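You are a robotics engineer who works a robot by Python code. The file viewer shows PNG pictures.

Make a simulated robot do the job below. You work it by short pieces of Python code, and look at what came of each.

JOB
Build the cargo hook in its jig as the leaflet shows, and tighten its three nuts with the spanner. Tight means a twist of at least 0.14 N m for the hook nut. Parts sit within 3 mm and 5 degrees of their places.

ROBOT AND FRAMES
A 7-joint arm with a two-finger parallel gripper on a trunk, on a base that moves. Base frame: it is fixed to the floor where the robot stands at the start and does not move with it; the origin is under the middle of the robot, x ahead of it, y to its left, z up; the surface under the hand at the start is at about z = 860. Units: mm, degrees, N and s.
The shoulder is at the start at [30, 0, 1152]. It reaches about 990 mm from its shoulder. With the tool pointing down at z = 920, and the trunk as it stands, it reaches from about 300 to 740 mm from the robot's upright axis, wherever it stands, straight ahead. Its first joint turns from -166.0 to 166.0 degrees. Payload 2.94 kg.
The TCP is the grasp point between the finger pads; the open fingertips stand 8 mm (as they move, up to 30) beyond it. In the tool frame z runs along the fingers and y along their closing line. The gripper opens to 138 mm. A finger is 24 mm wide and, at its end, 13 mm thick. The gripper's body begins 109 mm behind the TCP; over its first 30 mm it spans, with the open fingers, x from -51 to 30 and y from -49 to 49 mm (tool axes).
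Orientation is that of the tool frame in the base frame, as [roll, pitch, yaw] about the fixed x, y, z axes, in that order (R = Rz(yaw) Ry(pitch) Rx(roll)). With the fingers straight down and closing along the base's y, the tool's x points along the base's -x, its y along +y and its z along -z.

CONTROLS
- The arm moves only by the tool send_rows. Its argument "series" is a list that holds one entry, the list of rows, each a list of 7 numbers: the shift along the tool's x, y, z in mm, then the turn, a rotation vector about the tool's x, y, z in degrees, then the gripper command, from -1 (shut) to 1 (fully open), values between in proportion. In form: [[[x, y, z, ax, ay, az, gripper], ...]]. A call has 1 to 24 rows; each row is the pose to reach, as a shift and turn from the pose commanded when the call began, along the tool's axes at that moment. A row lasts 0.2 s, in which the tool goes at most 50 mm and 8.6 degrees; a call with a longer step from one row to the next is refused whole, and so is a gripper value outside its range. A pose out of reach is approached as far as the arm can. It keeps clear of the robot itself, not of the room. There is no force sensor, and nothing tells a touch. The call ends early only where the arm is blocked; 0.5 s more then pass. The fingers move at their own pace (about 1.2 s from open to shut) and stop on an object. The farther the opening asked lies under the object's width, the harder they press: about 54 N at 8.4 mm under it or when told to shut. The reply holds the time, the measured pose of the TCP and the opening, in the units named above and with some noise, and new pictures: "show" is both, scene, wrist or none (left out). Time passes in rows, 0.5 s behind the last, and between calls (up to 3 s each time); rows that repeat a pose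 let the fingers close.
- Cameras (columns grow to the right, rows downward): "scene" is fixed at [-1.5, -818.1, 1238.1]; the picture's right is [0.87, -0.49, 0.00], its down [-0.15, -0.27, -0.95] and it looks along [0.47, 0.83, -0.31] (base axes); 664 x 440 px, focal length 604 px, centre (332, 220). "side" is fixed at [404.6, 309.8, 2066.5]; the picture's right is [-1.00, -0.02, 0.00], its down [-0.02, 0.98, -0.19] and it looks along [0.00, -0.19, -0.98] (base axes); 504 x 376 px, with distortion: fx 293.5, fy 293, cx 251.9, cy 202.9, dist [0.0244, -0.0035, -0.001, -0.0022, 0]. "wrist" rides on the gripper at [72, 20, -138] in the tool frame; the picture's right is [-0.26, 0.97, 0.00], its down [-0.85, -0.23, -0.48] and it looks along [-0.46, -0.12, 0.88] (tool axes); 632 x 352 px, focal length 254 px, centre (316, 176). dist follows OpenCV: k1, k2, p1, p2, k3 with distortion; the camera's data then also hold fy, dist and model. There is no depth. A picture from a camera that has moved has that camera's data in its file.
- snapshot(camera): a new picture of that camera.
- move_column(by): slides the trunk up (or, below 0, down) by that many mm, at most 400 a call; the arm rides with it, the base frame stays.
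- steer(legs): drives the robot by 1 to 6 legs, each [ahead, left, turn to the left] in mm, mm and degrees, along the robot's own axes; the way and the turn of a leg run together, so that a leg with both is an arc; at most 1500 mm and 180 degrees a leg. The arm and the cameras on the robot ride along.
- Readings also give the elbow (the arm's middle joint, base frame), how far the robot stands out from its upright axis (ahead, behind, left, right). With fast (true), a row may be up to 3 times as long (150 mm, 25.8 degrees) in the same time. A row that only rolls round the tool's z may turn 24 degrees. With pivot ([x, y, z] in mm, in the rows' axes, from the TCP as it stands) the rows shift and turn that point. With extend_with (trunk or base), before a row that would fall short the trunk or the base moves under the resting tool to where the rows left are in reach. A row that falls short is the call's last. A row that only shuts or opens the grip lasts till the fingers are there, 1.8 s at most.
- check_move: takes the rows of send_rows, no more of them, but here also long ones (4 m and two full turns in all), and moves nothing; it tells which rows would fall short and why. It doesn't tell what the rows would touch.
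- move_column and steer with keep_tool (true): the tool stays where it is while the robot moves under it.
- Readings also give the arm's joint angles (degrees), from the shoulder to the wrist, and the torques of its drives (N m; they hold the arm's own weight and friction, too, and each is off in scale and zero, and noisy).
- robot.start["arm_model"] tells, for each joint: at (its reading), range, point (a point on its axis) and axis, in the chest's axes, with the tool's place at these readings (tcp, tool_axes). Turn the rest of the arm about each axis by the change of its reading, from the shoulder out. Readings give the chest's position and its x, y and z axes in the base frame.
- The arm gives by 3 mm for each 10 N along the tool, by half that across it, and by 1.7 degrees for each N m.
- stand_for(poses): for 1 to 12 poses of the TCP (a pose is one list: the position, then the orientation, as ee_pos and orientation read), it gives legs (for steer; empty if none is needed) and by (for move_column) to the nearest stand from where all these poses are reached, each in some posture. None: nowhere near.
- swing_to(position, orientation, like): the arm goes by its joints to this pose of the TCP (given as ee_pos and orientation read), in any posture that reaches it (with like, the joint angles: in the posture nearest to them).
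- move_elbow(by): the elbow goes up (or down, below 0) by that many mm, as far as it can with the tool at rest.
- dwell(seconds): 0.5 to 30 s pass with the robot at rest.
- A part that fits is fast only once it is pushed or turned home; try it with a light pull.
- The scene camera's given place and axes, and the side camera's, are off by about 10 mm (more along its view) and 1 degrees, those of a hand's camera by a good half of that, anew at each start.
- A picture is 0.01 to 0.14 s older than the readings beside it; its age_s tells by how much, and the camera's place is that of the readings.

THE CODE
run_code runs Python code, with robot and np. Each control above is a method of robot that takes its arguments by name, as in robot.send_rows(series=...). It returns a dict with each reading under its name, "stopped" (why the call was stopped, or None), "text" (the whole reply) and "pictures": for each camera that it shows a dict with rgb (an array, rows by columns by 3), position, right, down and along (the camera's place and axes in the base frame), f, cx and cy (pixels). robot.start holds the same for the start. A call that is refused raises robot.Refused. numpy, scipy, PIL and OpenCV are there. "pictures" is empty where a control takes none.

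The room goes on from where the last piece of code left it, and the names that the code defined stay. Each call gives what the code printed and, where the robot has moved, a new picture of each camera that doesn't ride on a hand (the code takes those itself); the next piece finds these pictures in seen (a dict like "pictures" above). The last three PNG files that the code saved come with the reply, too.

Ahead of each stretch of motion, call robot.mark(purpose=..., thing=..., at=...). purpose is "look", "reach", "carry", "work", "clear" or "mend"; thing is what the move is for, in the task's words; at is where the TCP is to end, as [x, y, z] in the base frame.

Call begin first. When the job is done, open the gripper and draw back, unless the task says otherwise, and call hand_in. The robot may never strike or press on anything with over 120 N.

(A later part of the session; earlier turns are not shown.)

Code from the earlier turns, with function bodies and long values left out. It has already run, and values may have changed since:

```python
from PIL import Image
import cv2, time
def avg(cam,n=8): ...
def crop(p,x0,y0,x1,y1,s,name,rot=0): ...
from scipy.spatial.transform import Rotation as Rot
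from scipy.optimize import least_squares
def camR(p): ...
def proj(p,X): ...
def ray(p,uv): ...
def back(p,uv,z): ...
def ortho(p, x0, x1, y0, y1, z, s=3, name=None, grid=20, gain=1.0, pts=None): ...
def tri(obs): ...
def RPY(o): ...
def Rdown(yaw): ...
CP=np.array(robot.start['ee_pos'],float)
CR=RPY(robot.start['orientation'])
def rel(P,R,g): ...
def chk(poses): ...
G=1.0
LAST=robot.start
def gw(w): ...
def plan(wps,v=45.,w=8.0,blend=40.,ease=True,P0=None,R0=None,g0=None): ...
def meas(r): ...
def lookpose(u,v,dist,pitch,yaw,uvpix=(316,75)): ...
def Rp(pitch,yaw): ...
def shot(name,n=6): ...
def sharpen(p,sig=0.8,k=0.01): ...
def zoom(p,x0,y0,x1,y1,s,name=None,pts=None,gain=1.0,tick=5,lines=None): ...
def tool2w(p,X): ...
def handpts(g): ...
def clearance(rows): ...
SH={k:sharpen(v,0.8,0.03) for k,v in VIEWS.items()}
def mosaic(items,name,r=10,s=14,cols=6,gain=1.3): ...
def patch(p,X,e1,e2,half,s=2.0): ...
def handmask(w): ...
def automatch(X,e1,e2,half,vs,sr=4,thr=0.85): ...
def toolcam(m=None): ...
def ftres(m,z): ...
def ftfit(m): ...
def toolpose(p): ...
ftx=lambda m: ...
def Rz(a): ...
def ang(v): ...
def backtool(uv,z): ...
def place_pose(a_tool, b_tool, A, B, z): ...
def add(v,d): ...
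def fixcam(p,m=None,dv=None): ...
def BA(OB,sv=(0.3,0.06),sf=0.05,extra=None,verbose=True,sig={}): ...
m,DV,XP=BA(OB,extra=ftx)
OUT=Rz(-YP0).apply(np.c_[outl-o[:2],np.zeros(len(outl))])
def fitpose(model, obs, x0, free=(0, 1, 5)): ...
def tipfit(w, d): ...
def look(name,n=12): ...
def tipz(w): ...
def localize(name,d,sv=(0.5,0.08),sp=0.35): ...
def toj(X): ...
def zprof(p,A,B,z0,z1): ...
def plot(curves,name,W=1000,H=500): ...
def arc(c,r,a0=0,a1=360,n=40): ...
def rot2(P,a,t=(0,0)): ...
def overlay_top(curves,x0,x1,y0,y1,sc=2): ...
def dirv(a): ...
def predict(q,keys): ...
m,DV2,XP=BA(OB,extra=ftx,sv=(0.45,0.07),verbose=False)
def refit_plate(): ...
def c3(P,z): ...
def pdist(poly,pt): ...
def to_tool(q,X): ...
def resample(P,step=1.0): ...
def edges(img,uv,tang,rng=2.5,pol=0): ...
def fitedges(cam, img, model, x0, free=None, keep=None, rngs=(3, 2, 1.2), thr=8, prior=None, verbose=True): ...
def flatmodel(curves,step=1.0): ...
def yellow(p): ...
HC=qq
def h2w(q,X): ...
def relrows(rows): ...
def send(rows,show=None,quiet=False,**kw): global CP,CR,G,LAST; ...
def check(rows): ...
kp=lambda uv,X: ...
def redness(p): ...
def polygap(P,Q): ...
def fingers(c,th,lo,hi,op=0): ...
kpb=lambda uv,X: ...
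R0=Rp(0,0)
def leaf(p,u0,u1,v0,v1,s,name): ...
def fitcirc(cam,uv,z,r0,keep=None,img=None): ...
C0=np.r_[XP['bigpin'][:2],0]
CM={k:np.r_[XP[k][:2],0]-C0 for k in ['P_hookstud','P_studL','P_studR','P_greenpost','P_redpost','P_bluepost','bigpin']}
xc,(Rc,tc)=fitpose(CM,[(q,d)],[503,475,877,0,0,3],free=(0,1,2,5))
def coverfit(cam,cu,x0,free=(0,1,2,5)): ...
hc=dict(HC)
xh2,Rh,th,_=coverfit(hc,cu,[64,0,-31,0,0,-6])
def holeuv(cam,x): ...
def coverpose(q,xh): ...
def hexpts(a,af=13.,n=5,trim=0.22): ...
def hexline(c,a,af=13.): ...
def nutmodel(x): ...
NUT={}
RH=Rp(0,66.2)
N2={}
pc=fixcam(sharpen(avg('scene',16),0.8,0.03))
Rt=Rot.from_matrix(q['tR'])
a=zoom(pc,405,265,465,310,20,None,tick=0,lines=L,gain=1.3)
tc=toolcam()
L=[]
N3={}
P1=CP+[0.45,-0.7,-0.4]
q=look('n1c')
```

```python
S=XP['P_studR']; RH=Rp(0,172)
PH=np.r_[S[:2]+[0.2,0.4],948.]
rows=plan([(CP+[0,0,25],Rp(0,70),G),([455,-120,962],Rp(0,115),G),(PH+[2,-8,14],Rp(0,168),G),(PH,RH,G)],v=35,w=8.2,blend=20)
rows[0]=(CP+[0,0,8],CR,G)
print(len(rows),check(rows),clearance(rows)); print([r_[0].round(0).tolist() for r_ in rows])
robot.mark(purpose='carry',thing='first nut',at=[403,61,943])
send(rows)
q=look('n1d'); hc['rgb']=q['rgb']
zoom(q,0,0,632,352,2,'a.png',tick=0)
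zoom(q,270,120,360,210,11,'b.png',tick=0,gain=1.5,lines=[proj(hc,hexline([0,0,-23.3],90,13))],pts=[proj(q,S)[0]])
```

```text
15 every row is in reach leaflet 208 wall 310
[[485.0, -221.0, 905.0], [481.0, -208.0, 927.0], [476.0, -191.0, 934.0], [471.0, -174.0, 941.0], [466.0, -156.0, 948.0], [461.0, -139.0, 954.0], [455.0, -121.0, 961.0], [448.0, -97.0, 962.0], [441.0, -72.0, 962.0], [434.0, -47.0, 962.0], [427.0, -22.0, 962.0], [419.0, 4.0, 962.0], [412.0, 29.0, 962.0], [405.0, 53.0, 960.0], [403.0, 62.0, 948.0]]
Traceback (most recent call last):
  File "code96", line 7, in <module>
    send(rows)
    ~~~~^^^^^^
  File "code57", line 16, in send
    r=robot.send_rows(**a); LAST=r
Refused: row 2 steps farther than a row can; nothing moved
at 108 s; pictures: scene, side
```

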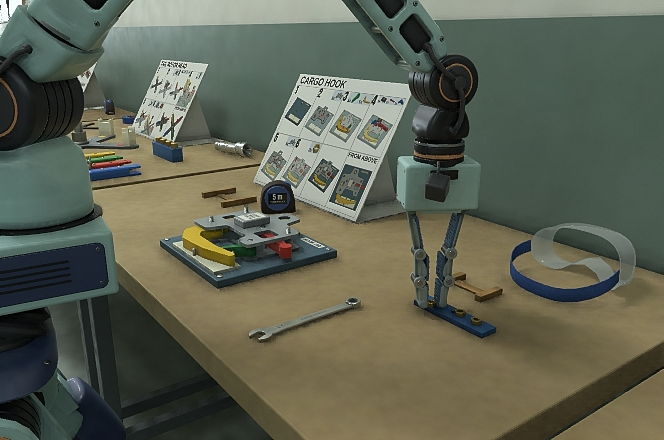

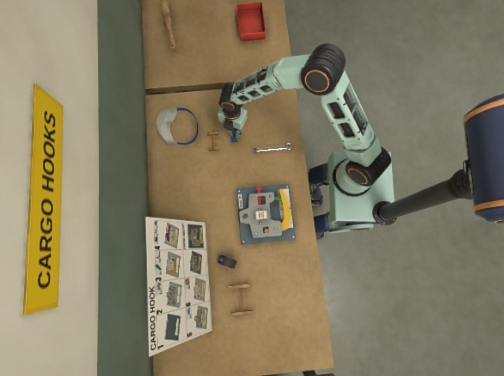

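```python
def carry_rows(wps,lift=8,**kw):
    p0=CP+[0,0,lift]
    return [(p0,CR,G)]+plan(wps,P0=p0,**kw)
rows=carry_rows([(CP+[0,0,25],Rp(0,70),G),([455,-120,962],Rp(0,115),G),(PH+[2,-8,14],Rp(0,167),G),(PH,RH,G)],v=35,w=8.2,blend=20)
print(len(rows),[r_[0].round(0).tolist() for r_ in rows])
send(rows)
q=look('n1d'); hc['rgb']=q['rgb']
zoom(q,0,0,632,352,2,'a.png',tick=0)
zoom(q,270,120,360,210,11,'b.png',tick=0,gain=1.5,lines=[proj(hc,hexline([0,0,-23.3],90,13))],pts=[proj(q,S)[0]])
```

```text
15 [[485.0, -221.0, 905.0], [485.0, -220.0, 921.0], [480.0, -203.0, 929.0], [474.0, -184.0, 936.0], [469.0, -166.0, 944.0], [463.0, -148.0, 951.0], [458.0, -129.0, 958.0], [451.0, -107.0, 962.0], [443.0, -79.0, 962.0], [436.0, -52.0, 962.0], [428.0, -25.0, 962.0], [420.0, 2.0, 962.0], [412.0, 30.0, 962.0], [405.0, 55.0, 959.0], [403.0, 62.0, 948.0]]
t 111.7 cmd [403.09  61.68 948.  ] err [-0.19 -0.48  0.8 ] rot err [ 0.18 -0.13 -0.1 ] w 13.2 
  q [36.2, 27.3, 52.7, 126.0, -33.2, 41.5, -132.6] tq [-0.52, -11.42, 2.24, -4.93, -0.01, -0.05, 0.04] chest [-0.7, 1.0, 1152.9]
at 112 s; pictures: scene, side, a.png, b.png
```

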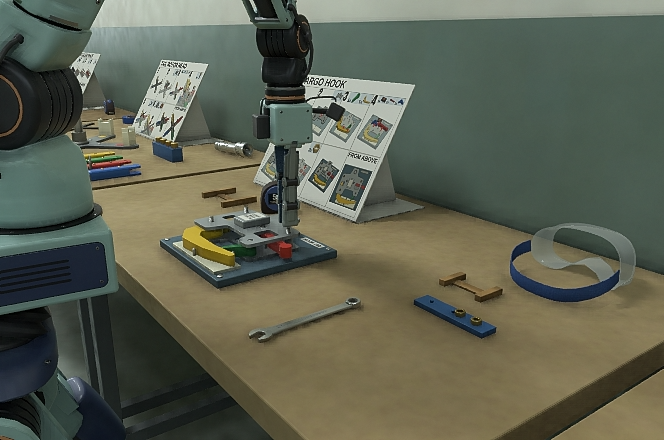

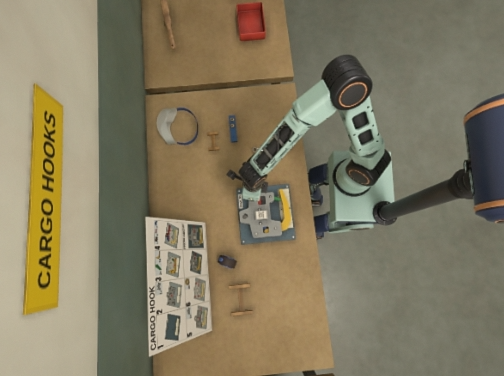

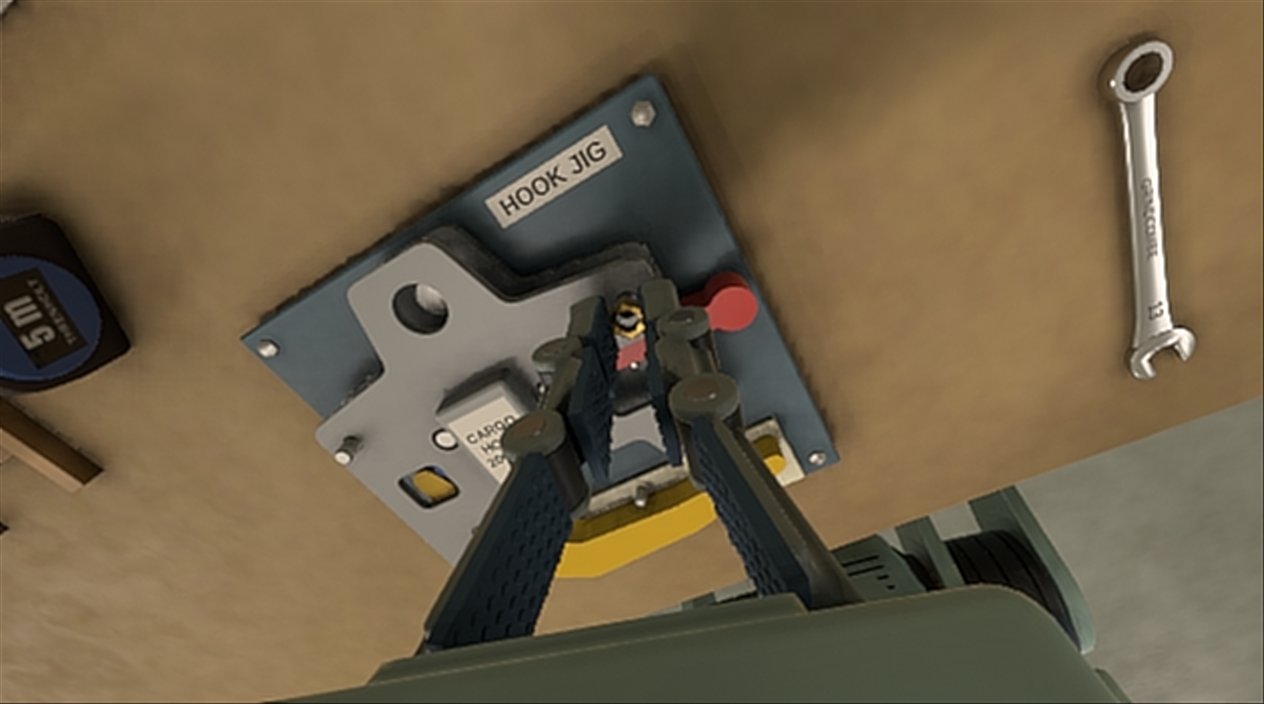

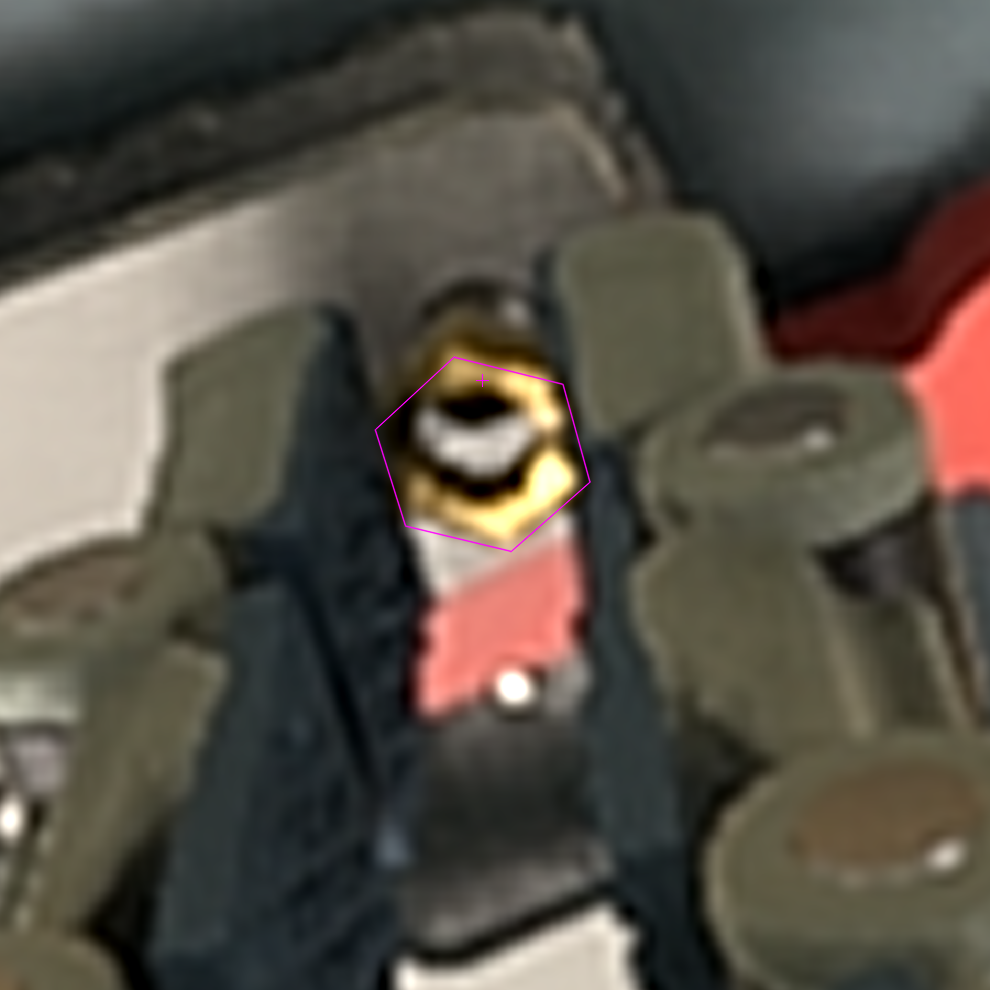

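```python
r=robot.snapshot(camera='wrist'); print([k for k in r]); print(r['text'][:900])
c2=dict(HC); c2['rgb']=SH['cov2']['rgb']
# cover-frame camera (origin lug hole, axes = base axes when seated, z=0 top face)
def incover(cam,xh):
    R=Rz(xh[5]).inv(); c=dict(cam); c['position']=R.apply(np.array(cam['position'])-xh[:3])
    for k in ('right','down','along'): c[k]=R.apply(cam[k])
    return c
cc=incover(c2,xh2)
c1=dict(fixcam(SH['cov1'])); cc1=incover(c1,xc)
a=ortho(cc,-160,40,-110,100,0,5,None,grid=10,gain=1.2); Image.fromarray(a).save('a.png')
a=ortho(cc1,-160,40,-110,100,0,5,None,grid=10,gain=1.2); Image.fromarray(a).save('b.png')
```

```text
['stopped', 'text', 'taken', 'pictures']
taken
at 112 s; pictures: a.png, b.png
```

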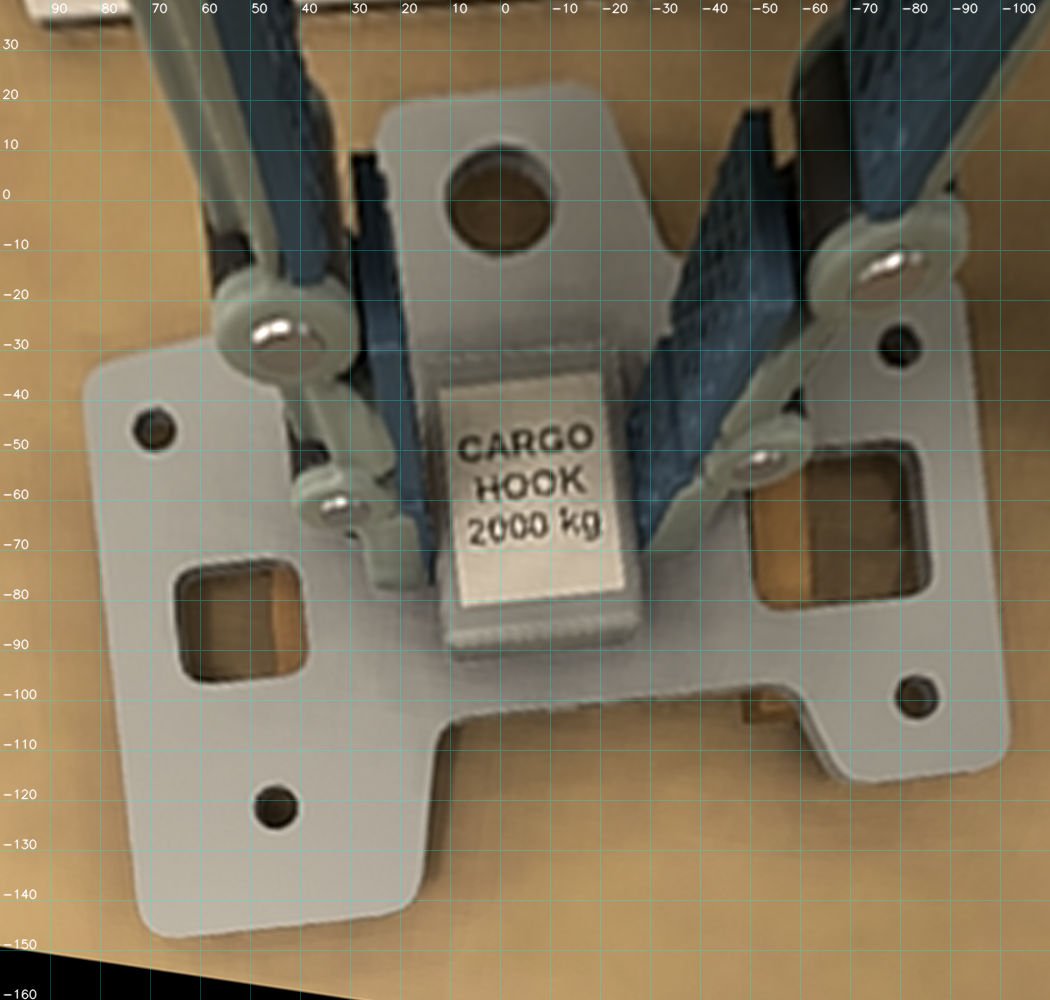

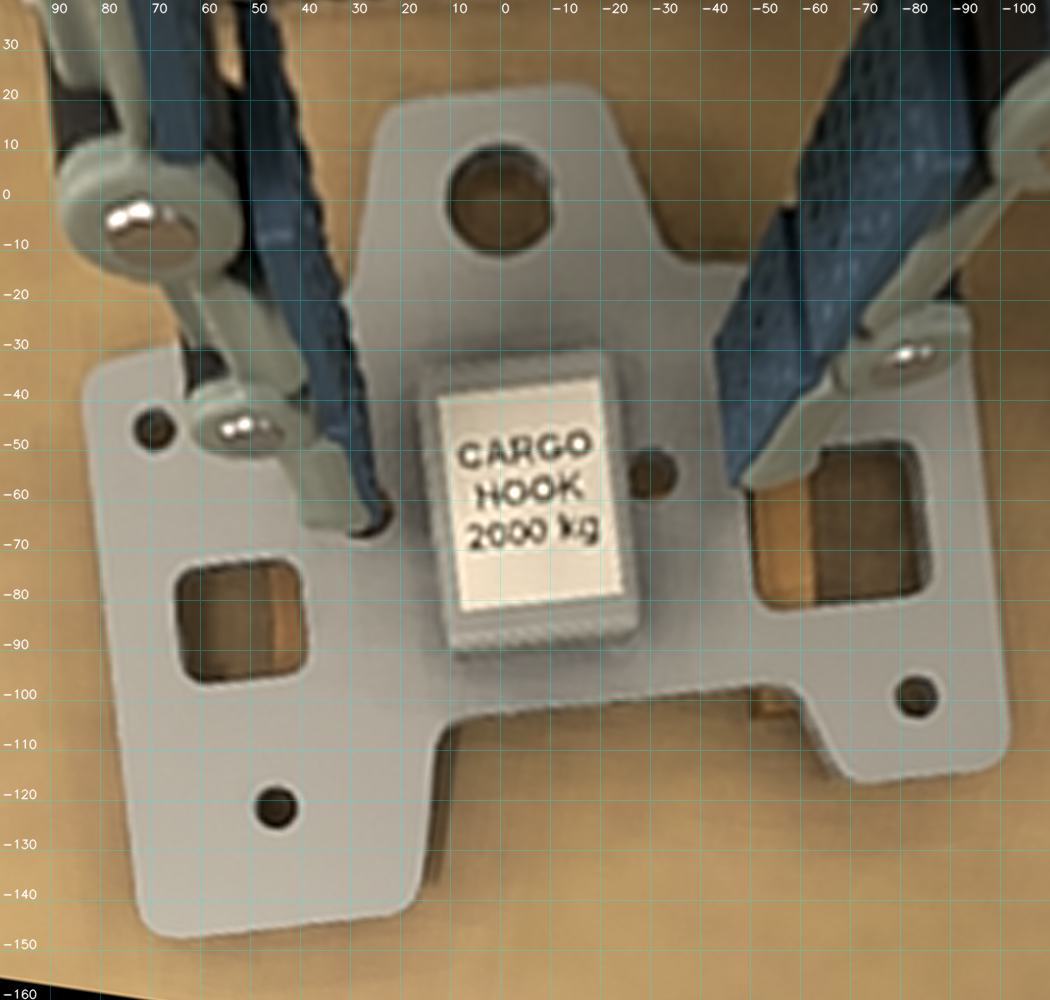

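```python
O=Rz(6.13).apply(np.array(OUT))[:,:2]
segs=[]
for i in range(len(O)):
    a,b=O[i],O[(i+1)%len(O)]; u=(b-a)/np.linalg.norm(b-a); segs.append([a+7*u,b-7*u])
for a,b in [((-73.6,61),(-71.7,45)),((-77,40.4),(-90,39)),((-94.5,43),(-96.4,60)),((-92,63.8),(-78,65.3)),
            ((-51.2,-52),(-48,-79)),((-53,-83.7),(-74,-86)),((-78.9,-81),(-81.9,-55)),((-77,-50.3),(-56,-48.1))]:
    segs.append([np.array(a,float),np.array(b,float)])
def fingermask(w):
    m=np.zeros((352,632),np.uint8); tc=toolcam()
    for sy in (-1,1):
        for box in ([(-13,13),(w/2-1,w/2+15),(-6,30)],[(-19,19),(w/2-1,w/2+24),(-36,4)],[(-18,18),(w/2-1,w/2+26),(-62,-30)]):
            P=np.array([[x,sy*y,z] for x in box[0] for y in box[1] for z in box[2]],float)
            cv2.fillConvexPoly(m,cv2.convexHull(proj(tc,P).astype(np.int32)),1)
        P=np.array([[x,sy*y,-62] for x in (-16,16) for y in (w/2-1,w/2+26)]+[[x,sy*y,-105] for x in (-16,16) for y in (14,48)],float)
        cv2.fillConvexPoly(m,cv2.convexHull(proj(tc,P).astype(np.int32)),1)
    cv2.fillConvexPoly(m,np.array([[100,352],[185,322],[400,290],[510,286],[570,352]],np.int32),1)
    return cv2.dilate(m,np.ones((3,3),np.uint8))
def free_px(m,uv):
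    u=np.round(uv).astype(int); ok=(u[:,0]>2)&(u[:,1]>2)&(u[:,0]<629)&(u[:,1]<349)
    ok[ok]=m[u[ok,1],u[ok,0]]==0; return ok
views=[(cc,fingermask(38)),(cc1,fingermask(55))]
SEG=[]
for a,b in segs:
    u=(b-a)/np.linalg.norm(b-a); n=np.array([-u[1],u[0]]); Lh=np.linalg.norm(b-a); s_=np.arange(0,Lh,1.0); D=[]
    for c,m in views:
        X=c3(a+s_[:,None]*u,0); uv=proj(c,X); tg=proj(c,X+np.r_[u,0]*.1)-uv
        e,_,g=edges(c['rgb'],uv,tg,1.8); ok=free_px(m,uv)&(g>10)
        for ee,ss in zip(e[ok],s_[ok]): D.append((ss,(np.ravel(back(c,ee,0))[:2]-a)@n))
    D=np.array(D)
    if len(D)>8:
        f=least_squares(lambda p:np.r_[p[0]+(p[1]-p[0])*D[:,0]/Lh-D[:,1],0.3*(p[1]-p[0])],[0,0],loss='cauchy',f_scale=0.2)
        SEG.append([a+n*f.x[0],b+n*f.x[1]]); print(a.round(0),b.round(0),f.x.round(2),len(D),np.median(abs(f.fun)).round(2))
    else: SEG.append([a,b]); print(a.round(0),b.round(0),'kept')
m=fingermask(13); im=q['rgb'].clip(0,255).astype(np.uint8).copy(); im[m>0]=im[m>0]//2+np.array([60,0,0],np.uint8)
ZC=904.3
zoom(dict(rgb=im),0,0,632,352,2,'a.png',tick=0,lines=[proj(q,c3(np.array(s_),ZC)+C0) for s_ in SEG])
```

```text
[-113.  -96.] [-116.  -76.] [0.93 0.62] 40 0.06
[-110.  -66.] [-102.  -62.] [-0.09 -0.21] 20 0.07
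[-97. -51.] [-102.    4.] [0.4  0.67] 112 0.1
[-110.   12.] [-136.   16.] [-1.15  0.05] 52 0.07
[-143.   24.] [-147.   65.] [-0.05  0.45] 84 0.09
[-141.   72.] [-38.  84.] [0.08 0.12] 208 0.08
[-29.  78.] [-20.  37.] kept
[-12.  29.] [13. 26.] [-1.05 -0.32] 14 0.06
[20. 18.] [ 24. -13.] [-0.33 -0.2 ] 55 0.09
[ 18. -22.] [ -5. -31.] [-0.19 -0.12] 50 0.07
[-12. -41.] [-13. -85.] kept
[-20. -93.] [-105. -102.] [0.34 0.28] 131 0.04
[-74.  61.] [-72.  45.] [0.23 0.16] 34 0.07
[-77.  40.] [-90.  39.] [0.79 0.83] 26 0.08
[-94.  43.] [-96.  60.] [0.85 0.57] 36 0.06
[-92.  64.] [-78.  65.] [0.3  0.02] 30 0.08
[-51. -52.] [-48. -79.] kept
[-53. -84.] [-74. -86.] [0.55 0.53] 44 0.07
[-79. -81.] [-82. -55.] [0.6  0.56] 54 0.05
[-77. -50.] [-56. -48.] [-0.28 -0.66] 23 0.06
at 112 s; pictures: a.png
```

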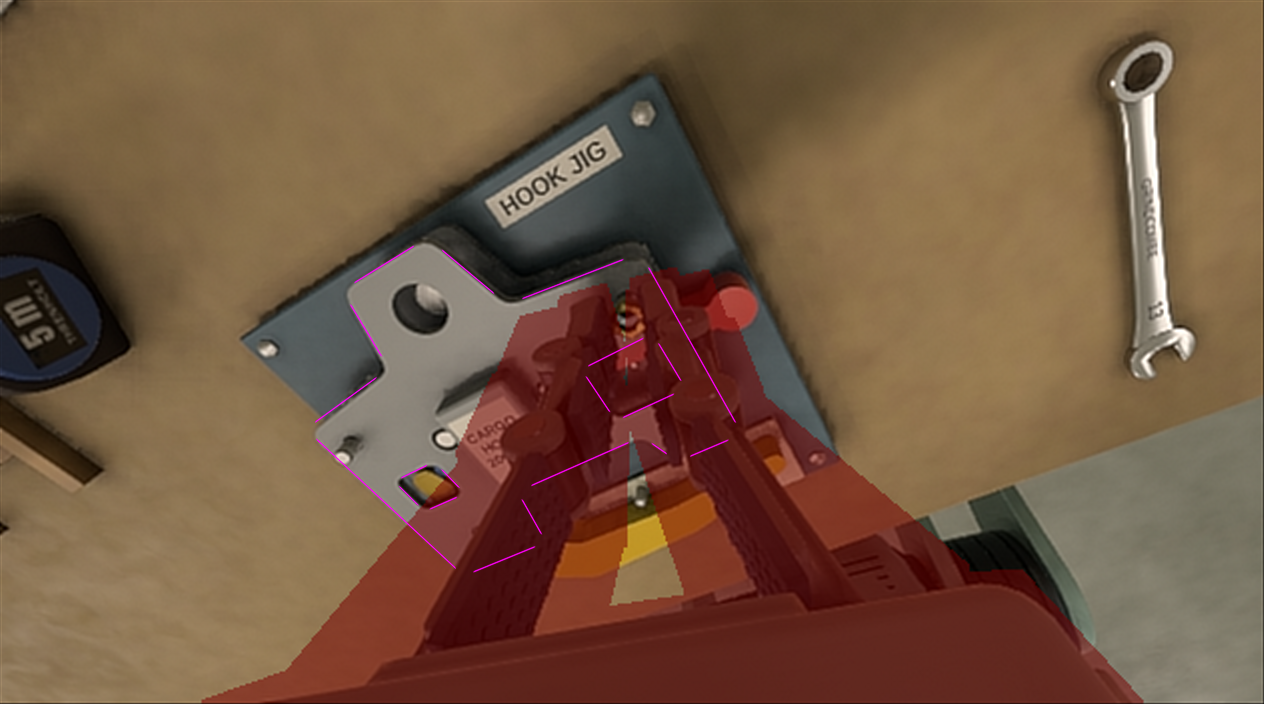

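```python
keys=['scFR','jcFR','scFL','jcFL','P_studL','scNR','jcNR','padpin1','P_bluepost','P_g2']
pr=predict(q,keys)
def nutcirc(q,z=-23.3,r0=3.75):
    h=dict(HC); h['rgb']=q['rgb']
    x,u=fitcirc(h,proj(h,[-0.3,0,z])[0],z,r0); return x,u
qc=fixcam(SH['n1c']); xn,un=nutcirc(qc); print(xn,un); xn2,un2=nutcirc(q); print(xn2,un2)
mosaic([(q,v,k) for k,v in pr.items()]+[(qc,un,'nutc',[proj(HC,c3(arc(xn,xn[2]),-23.3))]),(q,un,'nutd',[proj(HC,c3(arc(xn,xn[2]),-23.3))])],'b.png',r=11,s=12,cols=4)
```

```text
[-0.64  0.02  3.93] [313.69 160.65]
[ 0.55 -0.    3.22] [314.07 162.07]
at 112 s; pictures: b.png
```

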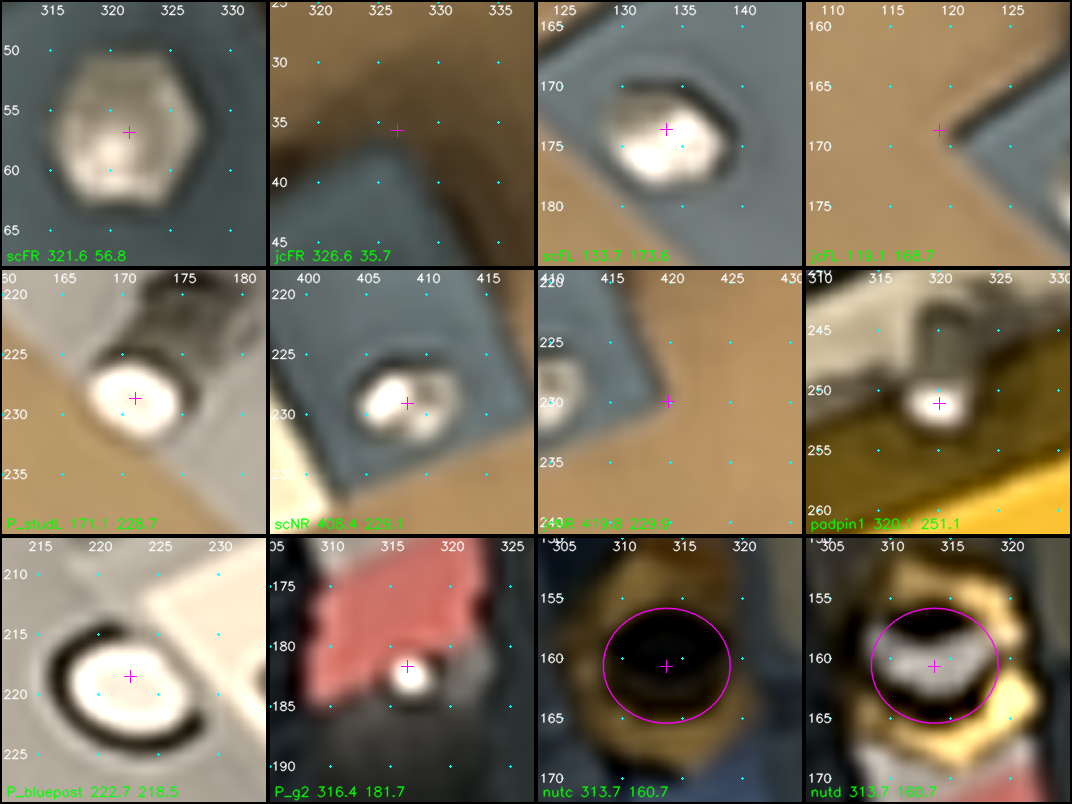

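```python
d={'scFR':(321.4,57.2),'jcFR':(326.2,36.4),'scFL':(133.6,174.2),'jcFL':(119.5,169.5),'P_studL':(170.9,228.9),'scNR':(408.3,229.3),'jcNR':(419.8,230.3),'padpin1':(319.8,251.2),'P_bluepost':(222.2,219.0),'P_g2':(316.7,182.5)}
q=localize('n1d',d); print(q['tP'])
def fingermask(w):
    m=np.zeros((352,632),np.uint8); tc=toolcam()
    for sy in (-1,1):
        for box in ([(-12.5,12.5),(w/2-.5,w/2+14),(-6,29)],[(-16,16),(w/2+2,w/2+20),(-14,4)],[(-12.5,12.5),(w/2-.5,w/2+16),(-36,0)],[(-17,17),(w/2+2,w/2+22),(-52,-30)]):
            P=np.array([[x,sy*y,z] for x in box[0] for y in box[1] for z in box[2]],float)
            cv2.fillConvexPoly(m,cv2.convexHull(proj(tc,P).astype(np.int32)),1)
        P=np.array([[x,sy*y,-45] for x in (-14,14) for y in (w/2,w/2+18)]+[[x,sy*y,-105] for x in (-14,14) for y in (17,38)],float)
        cv2.fillConvexPoly(m,cv2.convexHull(proj(tc,P).astype(np.int32)),1)
    cv2.fillConvexPoly(m,np.array([[100,352],[185,322],[400,290],[510,286],[570,352]],np.int32),1)
    return cv2.dilate(m,np.ones((3,3),np.uint8))
cvm=flatmodel([np.array(s_) for s_ in SEG]+[arc([0,0],11.2)],1.5)
m=fingermask(13)
xcv,e=fitedges(q,q['rgb'],cvm,[*C0[:2],904.3,0,0,0],free=(0,1,2,5),keep=lambda uv,X: free_px(m,uv),rngs=(1.8,1.2,1.0),thr=15)
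q5=fixcam(SH['cov5'],None,DV['cov5']); m5=fingermask(38)
xcv5,e5=fitedges(q5,q5['rgb'],cvm,[*C0[:2],904.3,0,0,0],free=(0,1,2,5),keep=lambda uv,X: free_px(m5,uv),rngs=(1.8,1.2,1.0),thr=15)
im=q['rgb'].clip(0,255).astype(np.uint8).copy(); im[m>0]=im[m>0]//2+np.array([60,0,0],np.uint8)
zoom(dict(rgb=im),110,30,450,330,3.5,'a.png',tick=0,pts=e[::3])
NH=np.array([-0.64,0.0,-23.3])
def handR(q): return Rot.from_matrix(q['tR'])*R0.inv()
print('nut',q['tP']+handR(q).apply(NH+[0,0,-6.5]),'stud',S,'via cover',Rz(xcv[5]).apply(CM['P_studR'])+xcv[:3])
```

```text
dv [ 0.29 -0.3  -0.09  0.   -0.02 -0.04] res {'scFR': [-0.0, 0.2], 'jcFR': [0.1, -0.1], 'scFL': [0.1, -0.1], 'jcFL': [-0.4, -0.3], 'P_studL': [0.2, 0.3], 'scNR': [0.0, 0.1], 'jcNR': [-0.1, -0.1], 'padpin1': [0.2, 0.3], 'P_bluepost': [0.4, -0.0], 'P_g2': [-0.5, -0.3]} 
 tool-cmd [-0.22 -0.71  0.47] [ 0.14 -0.08 -0.14]
[402.88  60.97 948.47]
fit [432.65 141.26 904.38   0.     0.    -0.01] n 260 med 0.21
fit [432.95 141.08 904.87   0.     0.    -0.18] n 380 med 0.12
nut [403.55  60.95 918.67] stud [402.89  61.28 913.35] via cover [403.06  61.19 904.38]
at 112 s; pictures: a.png
```

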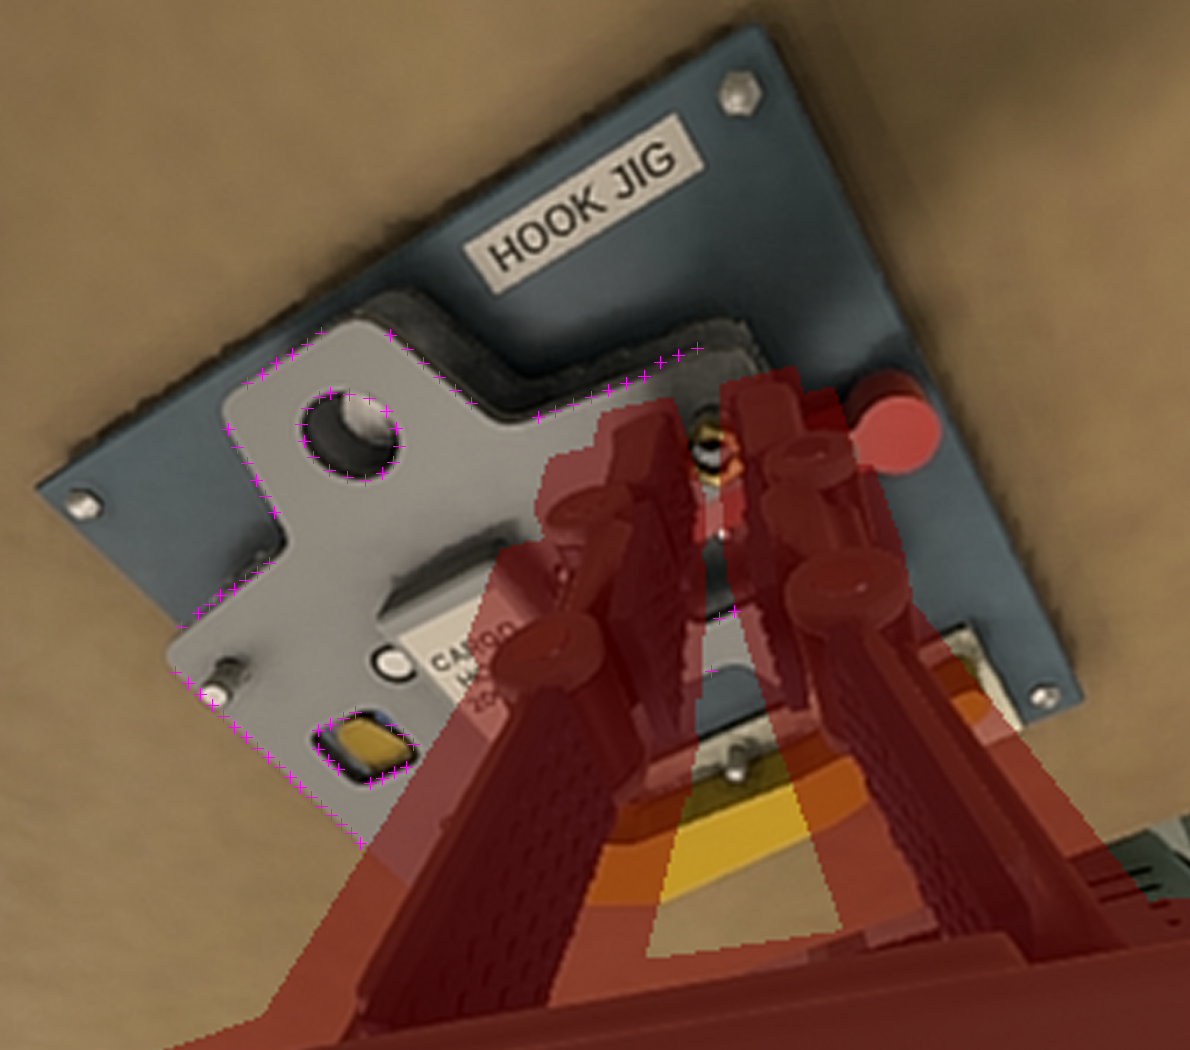

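```python
XCV=np.array([432.7,141.2,904.5,0,0,-0.05])
STUD={k:Rz(XCV[5]).apply(CM[k])+XCV[:3] for k in ['P_studR','P_studL','P_hookstud']}; print(STUD)
jc=[XP['jcFL'],XP['jcFR'],XP['jcNR']]; jc.append(jc[0]+jc[2]-jc[1]); print(jc)
JX=[];JT=[]
for i in range(4):
    a,b=jc[i],jc[(i+1)%4]; u=(b-a)/np.linalg.norm(b-a)
    for s_ in np.arange(4,np.linalg.norm(b-a)-4,3.): JX.append(a+u*s_); JT.append(u)
EX,ET=cvm(XCV); NCV=len(EX); EX=np.vstack([EX,JX]); ET=np.vstack([ET,JT])
def autoloc(name,w=None,extra=None,show=None,sv=(0.7,0.1)):
    p=SH[name]; m=fingermask(LAST['grip_width'] if w is None else w); v=np.zeros(6)
    if extra is not None: m=m|extra
    for rng in (2.5,1.5,1.0):
        c=fixcam(p,None,v); uv=proj(c,EX); tg=proj(c,EX+ET*0.1)-uv
        e,n,g=edges(c['rgb'],uv,tg,rng); ok=(g>15)&free_px(m,uv)&((EX-c['position'])@np.array(c['along'])>20)
        s=least_squares(lambda v: np.r_[((proj(fixcam(p,None,v),EX[ok])-e[ok])*n[ok]).sum(1),0.8*v[:3]/sv[0],0.8*v[3:]/sv[1]*0.5],v,loss='cauchy',f_scale=0.35); v=s.x
    c=fixcam(p,None,v); DV[name]=v
    print(name,'dv',v.round(2),'n',ok.sum(),'med',np.median(abs(s.fun)).round(2),'tool',c['tP'].round(2),'tool-cmd',(c['tP']-p['CP']).round(2),(Rot.from_matrix(c['tR'])*p['CR'].inv()).as_rotvec(degrees=True).round(2))
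    if show: zoom(c,0,0,632,352,2,show,tick=0,pts=e[ok][::3])
    return c
q=autoloc('n1d')
S=STUD['P_studR']; corr=-(q['tP']-CP); print(corr)
def nutpose(yaw,z,g=None):
    P=S+corr-Rz(yaw).apply([NH[0],NH[1],0]); P[2]=z
    return (P,Rp(0,yaw),G if g is None else g)
rows=[nutpose(y,z) for y,z in ((179,946),(187,944.3),(195,943),(202,942),(202,941.2))]
print(rows[0][0],CP,check(rows))
robot.mark(purpose='work',thing='first nut',at=[403,61,941])
send(rows)
look('n1e'); q=autoloc('n1e')
zoom(q,270,120,360,210,11,'b.png',tick=0,gain=1.5,lines=[proj(HC,hexline(NH,90,13))],pts=[proj(q,S+[0,0,9.2])[0]])
```

```text
{'P_studR': array([403.06,  61.15, 904.5 ]), 'P_studL': array([386.52, 210.22, 904.5 ]), 'P_hookstud': array([311.35, 186.13, 904.5 ])}
[array([446.99, 251.14, 872.85]), array([474.3 ,  20.47, 872.87]), array([252.75,  -5.95, 871.85]), array([225.43, 224.73, 871.83])]
n1d dv [-0.32 -0.51  0.53 -0.06 -0.43 -0.4 ] n 417 med 0.28 tool [402.26  60.76 949.08] tool-cmd [-0.83 -0.92  1.08] [ 0.08 -0.49 -0.5 ]
[ 0.83  0.92 -1.08]
[403.25  62.07 946.  ] [403.09  61.68 948.  ] every row is in reach
t 112.9 cmd [403.3   61.82 941.2 ] err [-0.5  -1.22 -0.2 ] rot err [ 0.09  0.04 -0.2 ] w 13.2 
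  q [40.3, 31.7, 58.5, 126.2, -40.4, 43.5, -156.3] tq [-0.11, -12.56, 3.61, -5.76, -0.13, -0.14, 0.07] chest [-0.4, 1.1, 1152.8]
n1e dv [ 0.32  0.17 -0.04 -0.04 -0.14 -0.08] n 490 med 0.23 tool [403.02  61.36 941.58] tool-cmd [-0.28 -0.47  0.38] [ 0.04 -0.1  -0.2 ]
at 113 s; pictures: scene, side, b.png
```

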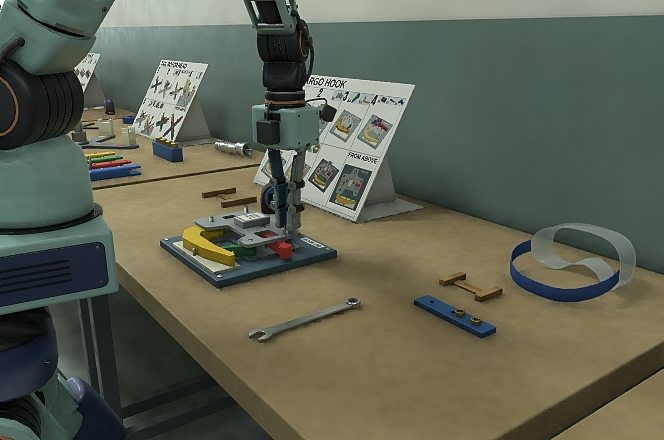

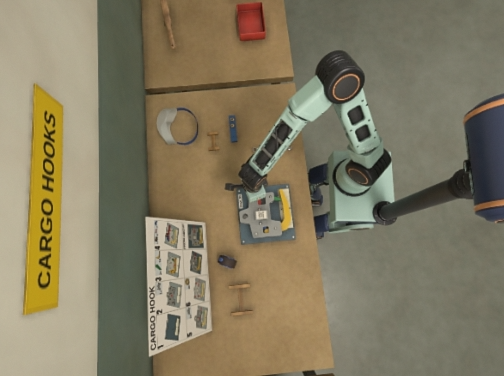

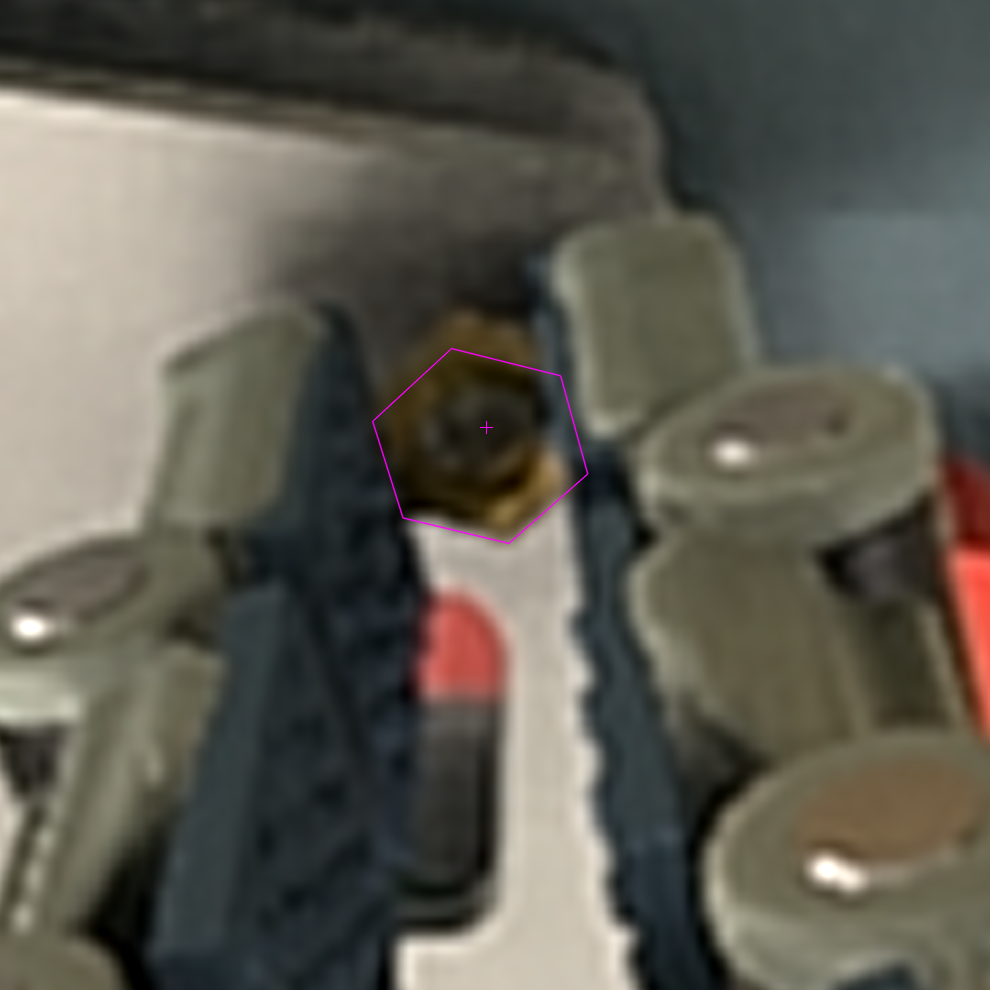

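```python
EX,ET=cvm(XCV)
def autoloc(name,w=None,extra=None,show=None,sv=(0.7,0.06)):
    p=SH[name]; m=fingermask(LAST['grip_width'] if w is None else w); v=np.zeros(6)
    if extra is not None: m=m|extra
    for rng in (2.5,1.5,1.0):
        c=fixcam(p,None,v); uv=proj(c,EX); tg=proj(c,EX+ET*0.1)-uv
        e,n,g=edges(c['rgb'],uv,tg,rng); ok=(g>15)&free_px(m,uv)&((EX-c['position'])@np.array(c['along'])>20)
        k=int(ok.sum())
        def res(v):
            r=((proj(fixcam(p,None,v),EX[ok])-e[ok])*n[ok]).sum(1)
            r=np.sign(r)*np.sqrt(np.log1p((r/0.35)**2))*np.sqrt(30/max(k,30))
            return np.r_[r,v[:3]/sv[0],v[3:]/sv[1]]
        s=least_squares(res,v); v=s.x
    c=fixcam(p,None,v); DV[name]=v
    print(name,'dv',v.round(2),'n',k,'tool',c['tP'].round(2),'tool-cmd',(c['tP']-p['CP']).round(2),(Rot.from_matrix(c['tR'])*p['CR'].inv()).as_rotvec(degrees=True).round(2))
    if show: zoom(c,0,0,632,352,2,show,tick=0,pts=e[ok][::3])
    return c
autoloc('n1d'); q=autoloc('n1e')
corr=np.array([0.4,0.5,0])
send([nutpose(202,z) for z in (940,938.8)])
look('n1f'); q=autoloc('n1f')
zoom(q,270,120,360,210,11,'b.png',tick=0,gain=2,lines=[proj(HC,hexline(NH,90,13))],pts=[proj(q,S+[0,0,9.2])[0]])
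```

```text
n1d dv [ 0.37 -0.29  0.01 -0.    0.01 -0.01] n 262 tool [402.96  60.98 948.56] tool-cmd [-0.13 -0.7   0.56] [ 0.14 -0.05 -0.12]
n1e dv [ 0.43  0.19 -0.25 -0.   -0.   -0.01] n 340 tool [403.13  61.38 941.37] tool-cmd [-0.17 -0.44  0.17] [ 0.09  0.03 -0.13]
t 113.3 cmd [402.87  61.41 938.8 ] err [-0.07 -0.71  2.2 ] rot err [ 0.13 -0.06 -0.2 ] w 13.2 
  q [40.1, 31.8, 58.3, 126.1, -40.5, 43.5, -156.1] tq [-0.76, -10.12, 2.48, -4.53, -0.12, -0.13, 0.08] chest [-0.9, 1.0, 1153.0]
n1f dv [ 0.24  0.42 -0.25 -0.01 -0.01 -0.01] n 343 tool [402.78  61.5  940.55] tool-cmd [-0.09  0.09  1.75] [ 0.08 -0.01 -0.14]
at 113 s; pictures: scene, side, b.png
```

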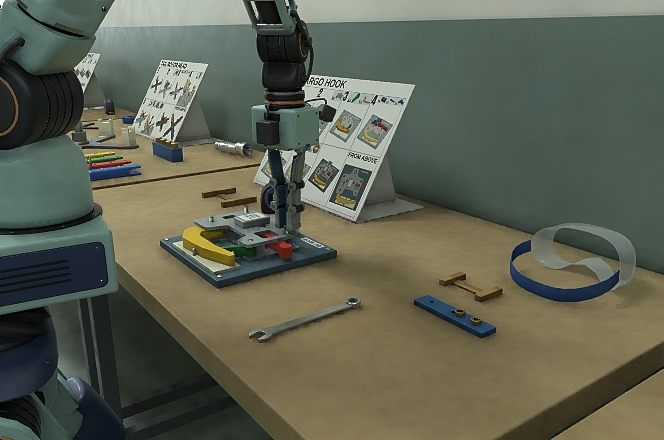

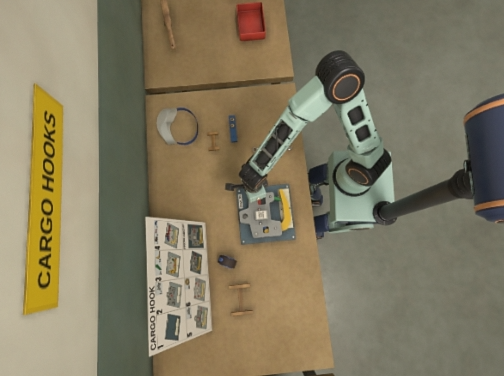

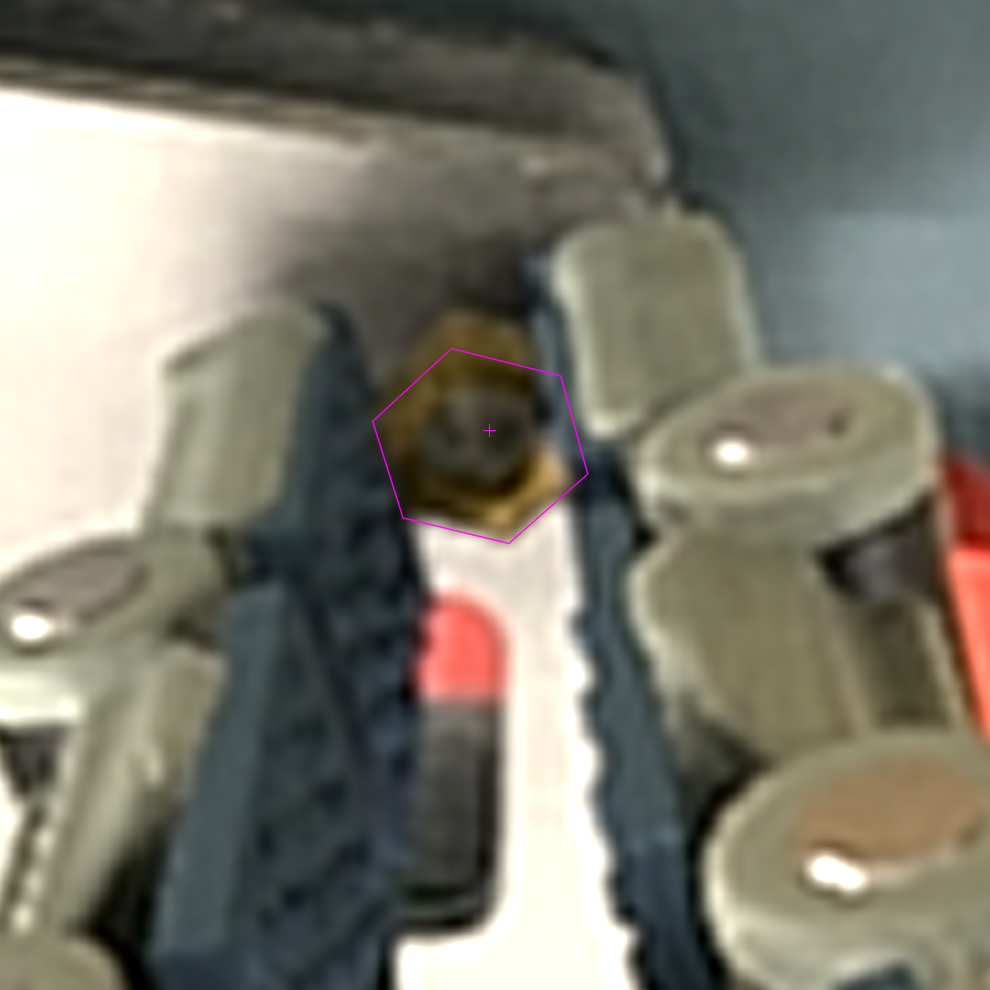

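```python
def turnrows(y0,y1,z0,z1,step=20.,g=None):
    n=int(np.ceil(abs(y1-y0)/step))+1; wt=np.ones(n); wt[0]=wt[-1]=0.5; t=np.cumsum(wt)/wt.sum()
    return [nutpose(y0+(y1-y0)*s_,z0+(z1-z0)*s_,g) for s_ in t]
rows=turnrows(202,-98,938.8,938.0); print(len(rows),check(rows),clearance(rows))
try:
    send(rows)
    look('n1g'); q=autoloc('n1g',show='a.png')
    zoom(q,270,120,360,210,11,'b.png',tick=0,gain=1.6,lines=[proj(HC,hexline(NH,90,13))],pts=[proj(q,S+[0,0,9.2])[0]])
except robot.Refused as e: print('refused',e)
```

```text
16 every row is in reach leaflet 202 wall 332
t 116.9 cmd [403.37  61.01 938.  ] err [-0.87 -0.21  3.2 ] rot err [-0.03 -0.2  -0.2 ] w 13.2 
  q [-20.4, 19.6, -12.5, 126.2, 7.3, 34.6, 100.8] tq [0.1, -11.8, -1.94, -3.89, -0.27, 0.26, 0.02] chest [-0.7, 1.2, 1152.8]
n1g dv [-0.02  0.27 -0.13  0.02  0.    0.09] n 256 tool [402.61  61.28 939.47] tool-cmd [-0.76  0.26  1.47] [-0.04 -0.11 -0.07]
at 117 s; pictures: scene, side, a.png, b.png
```

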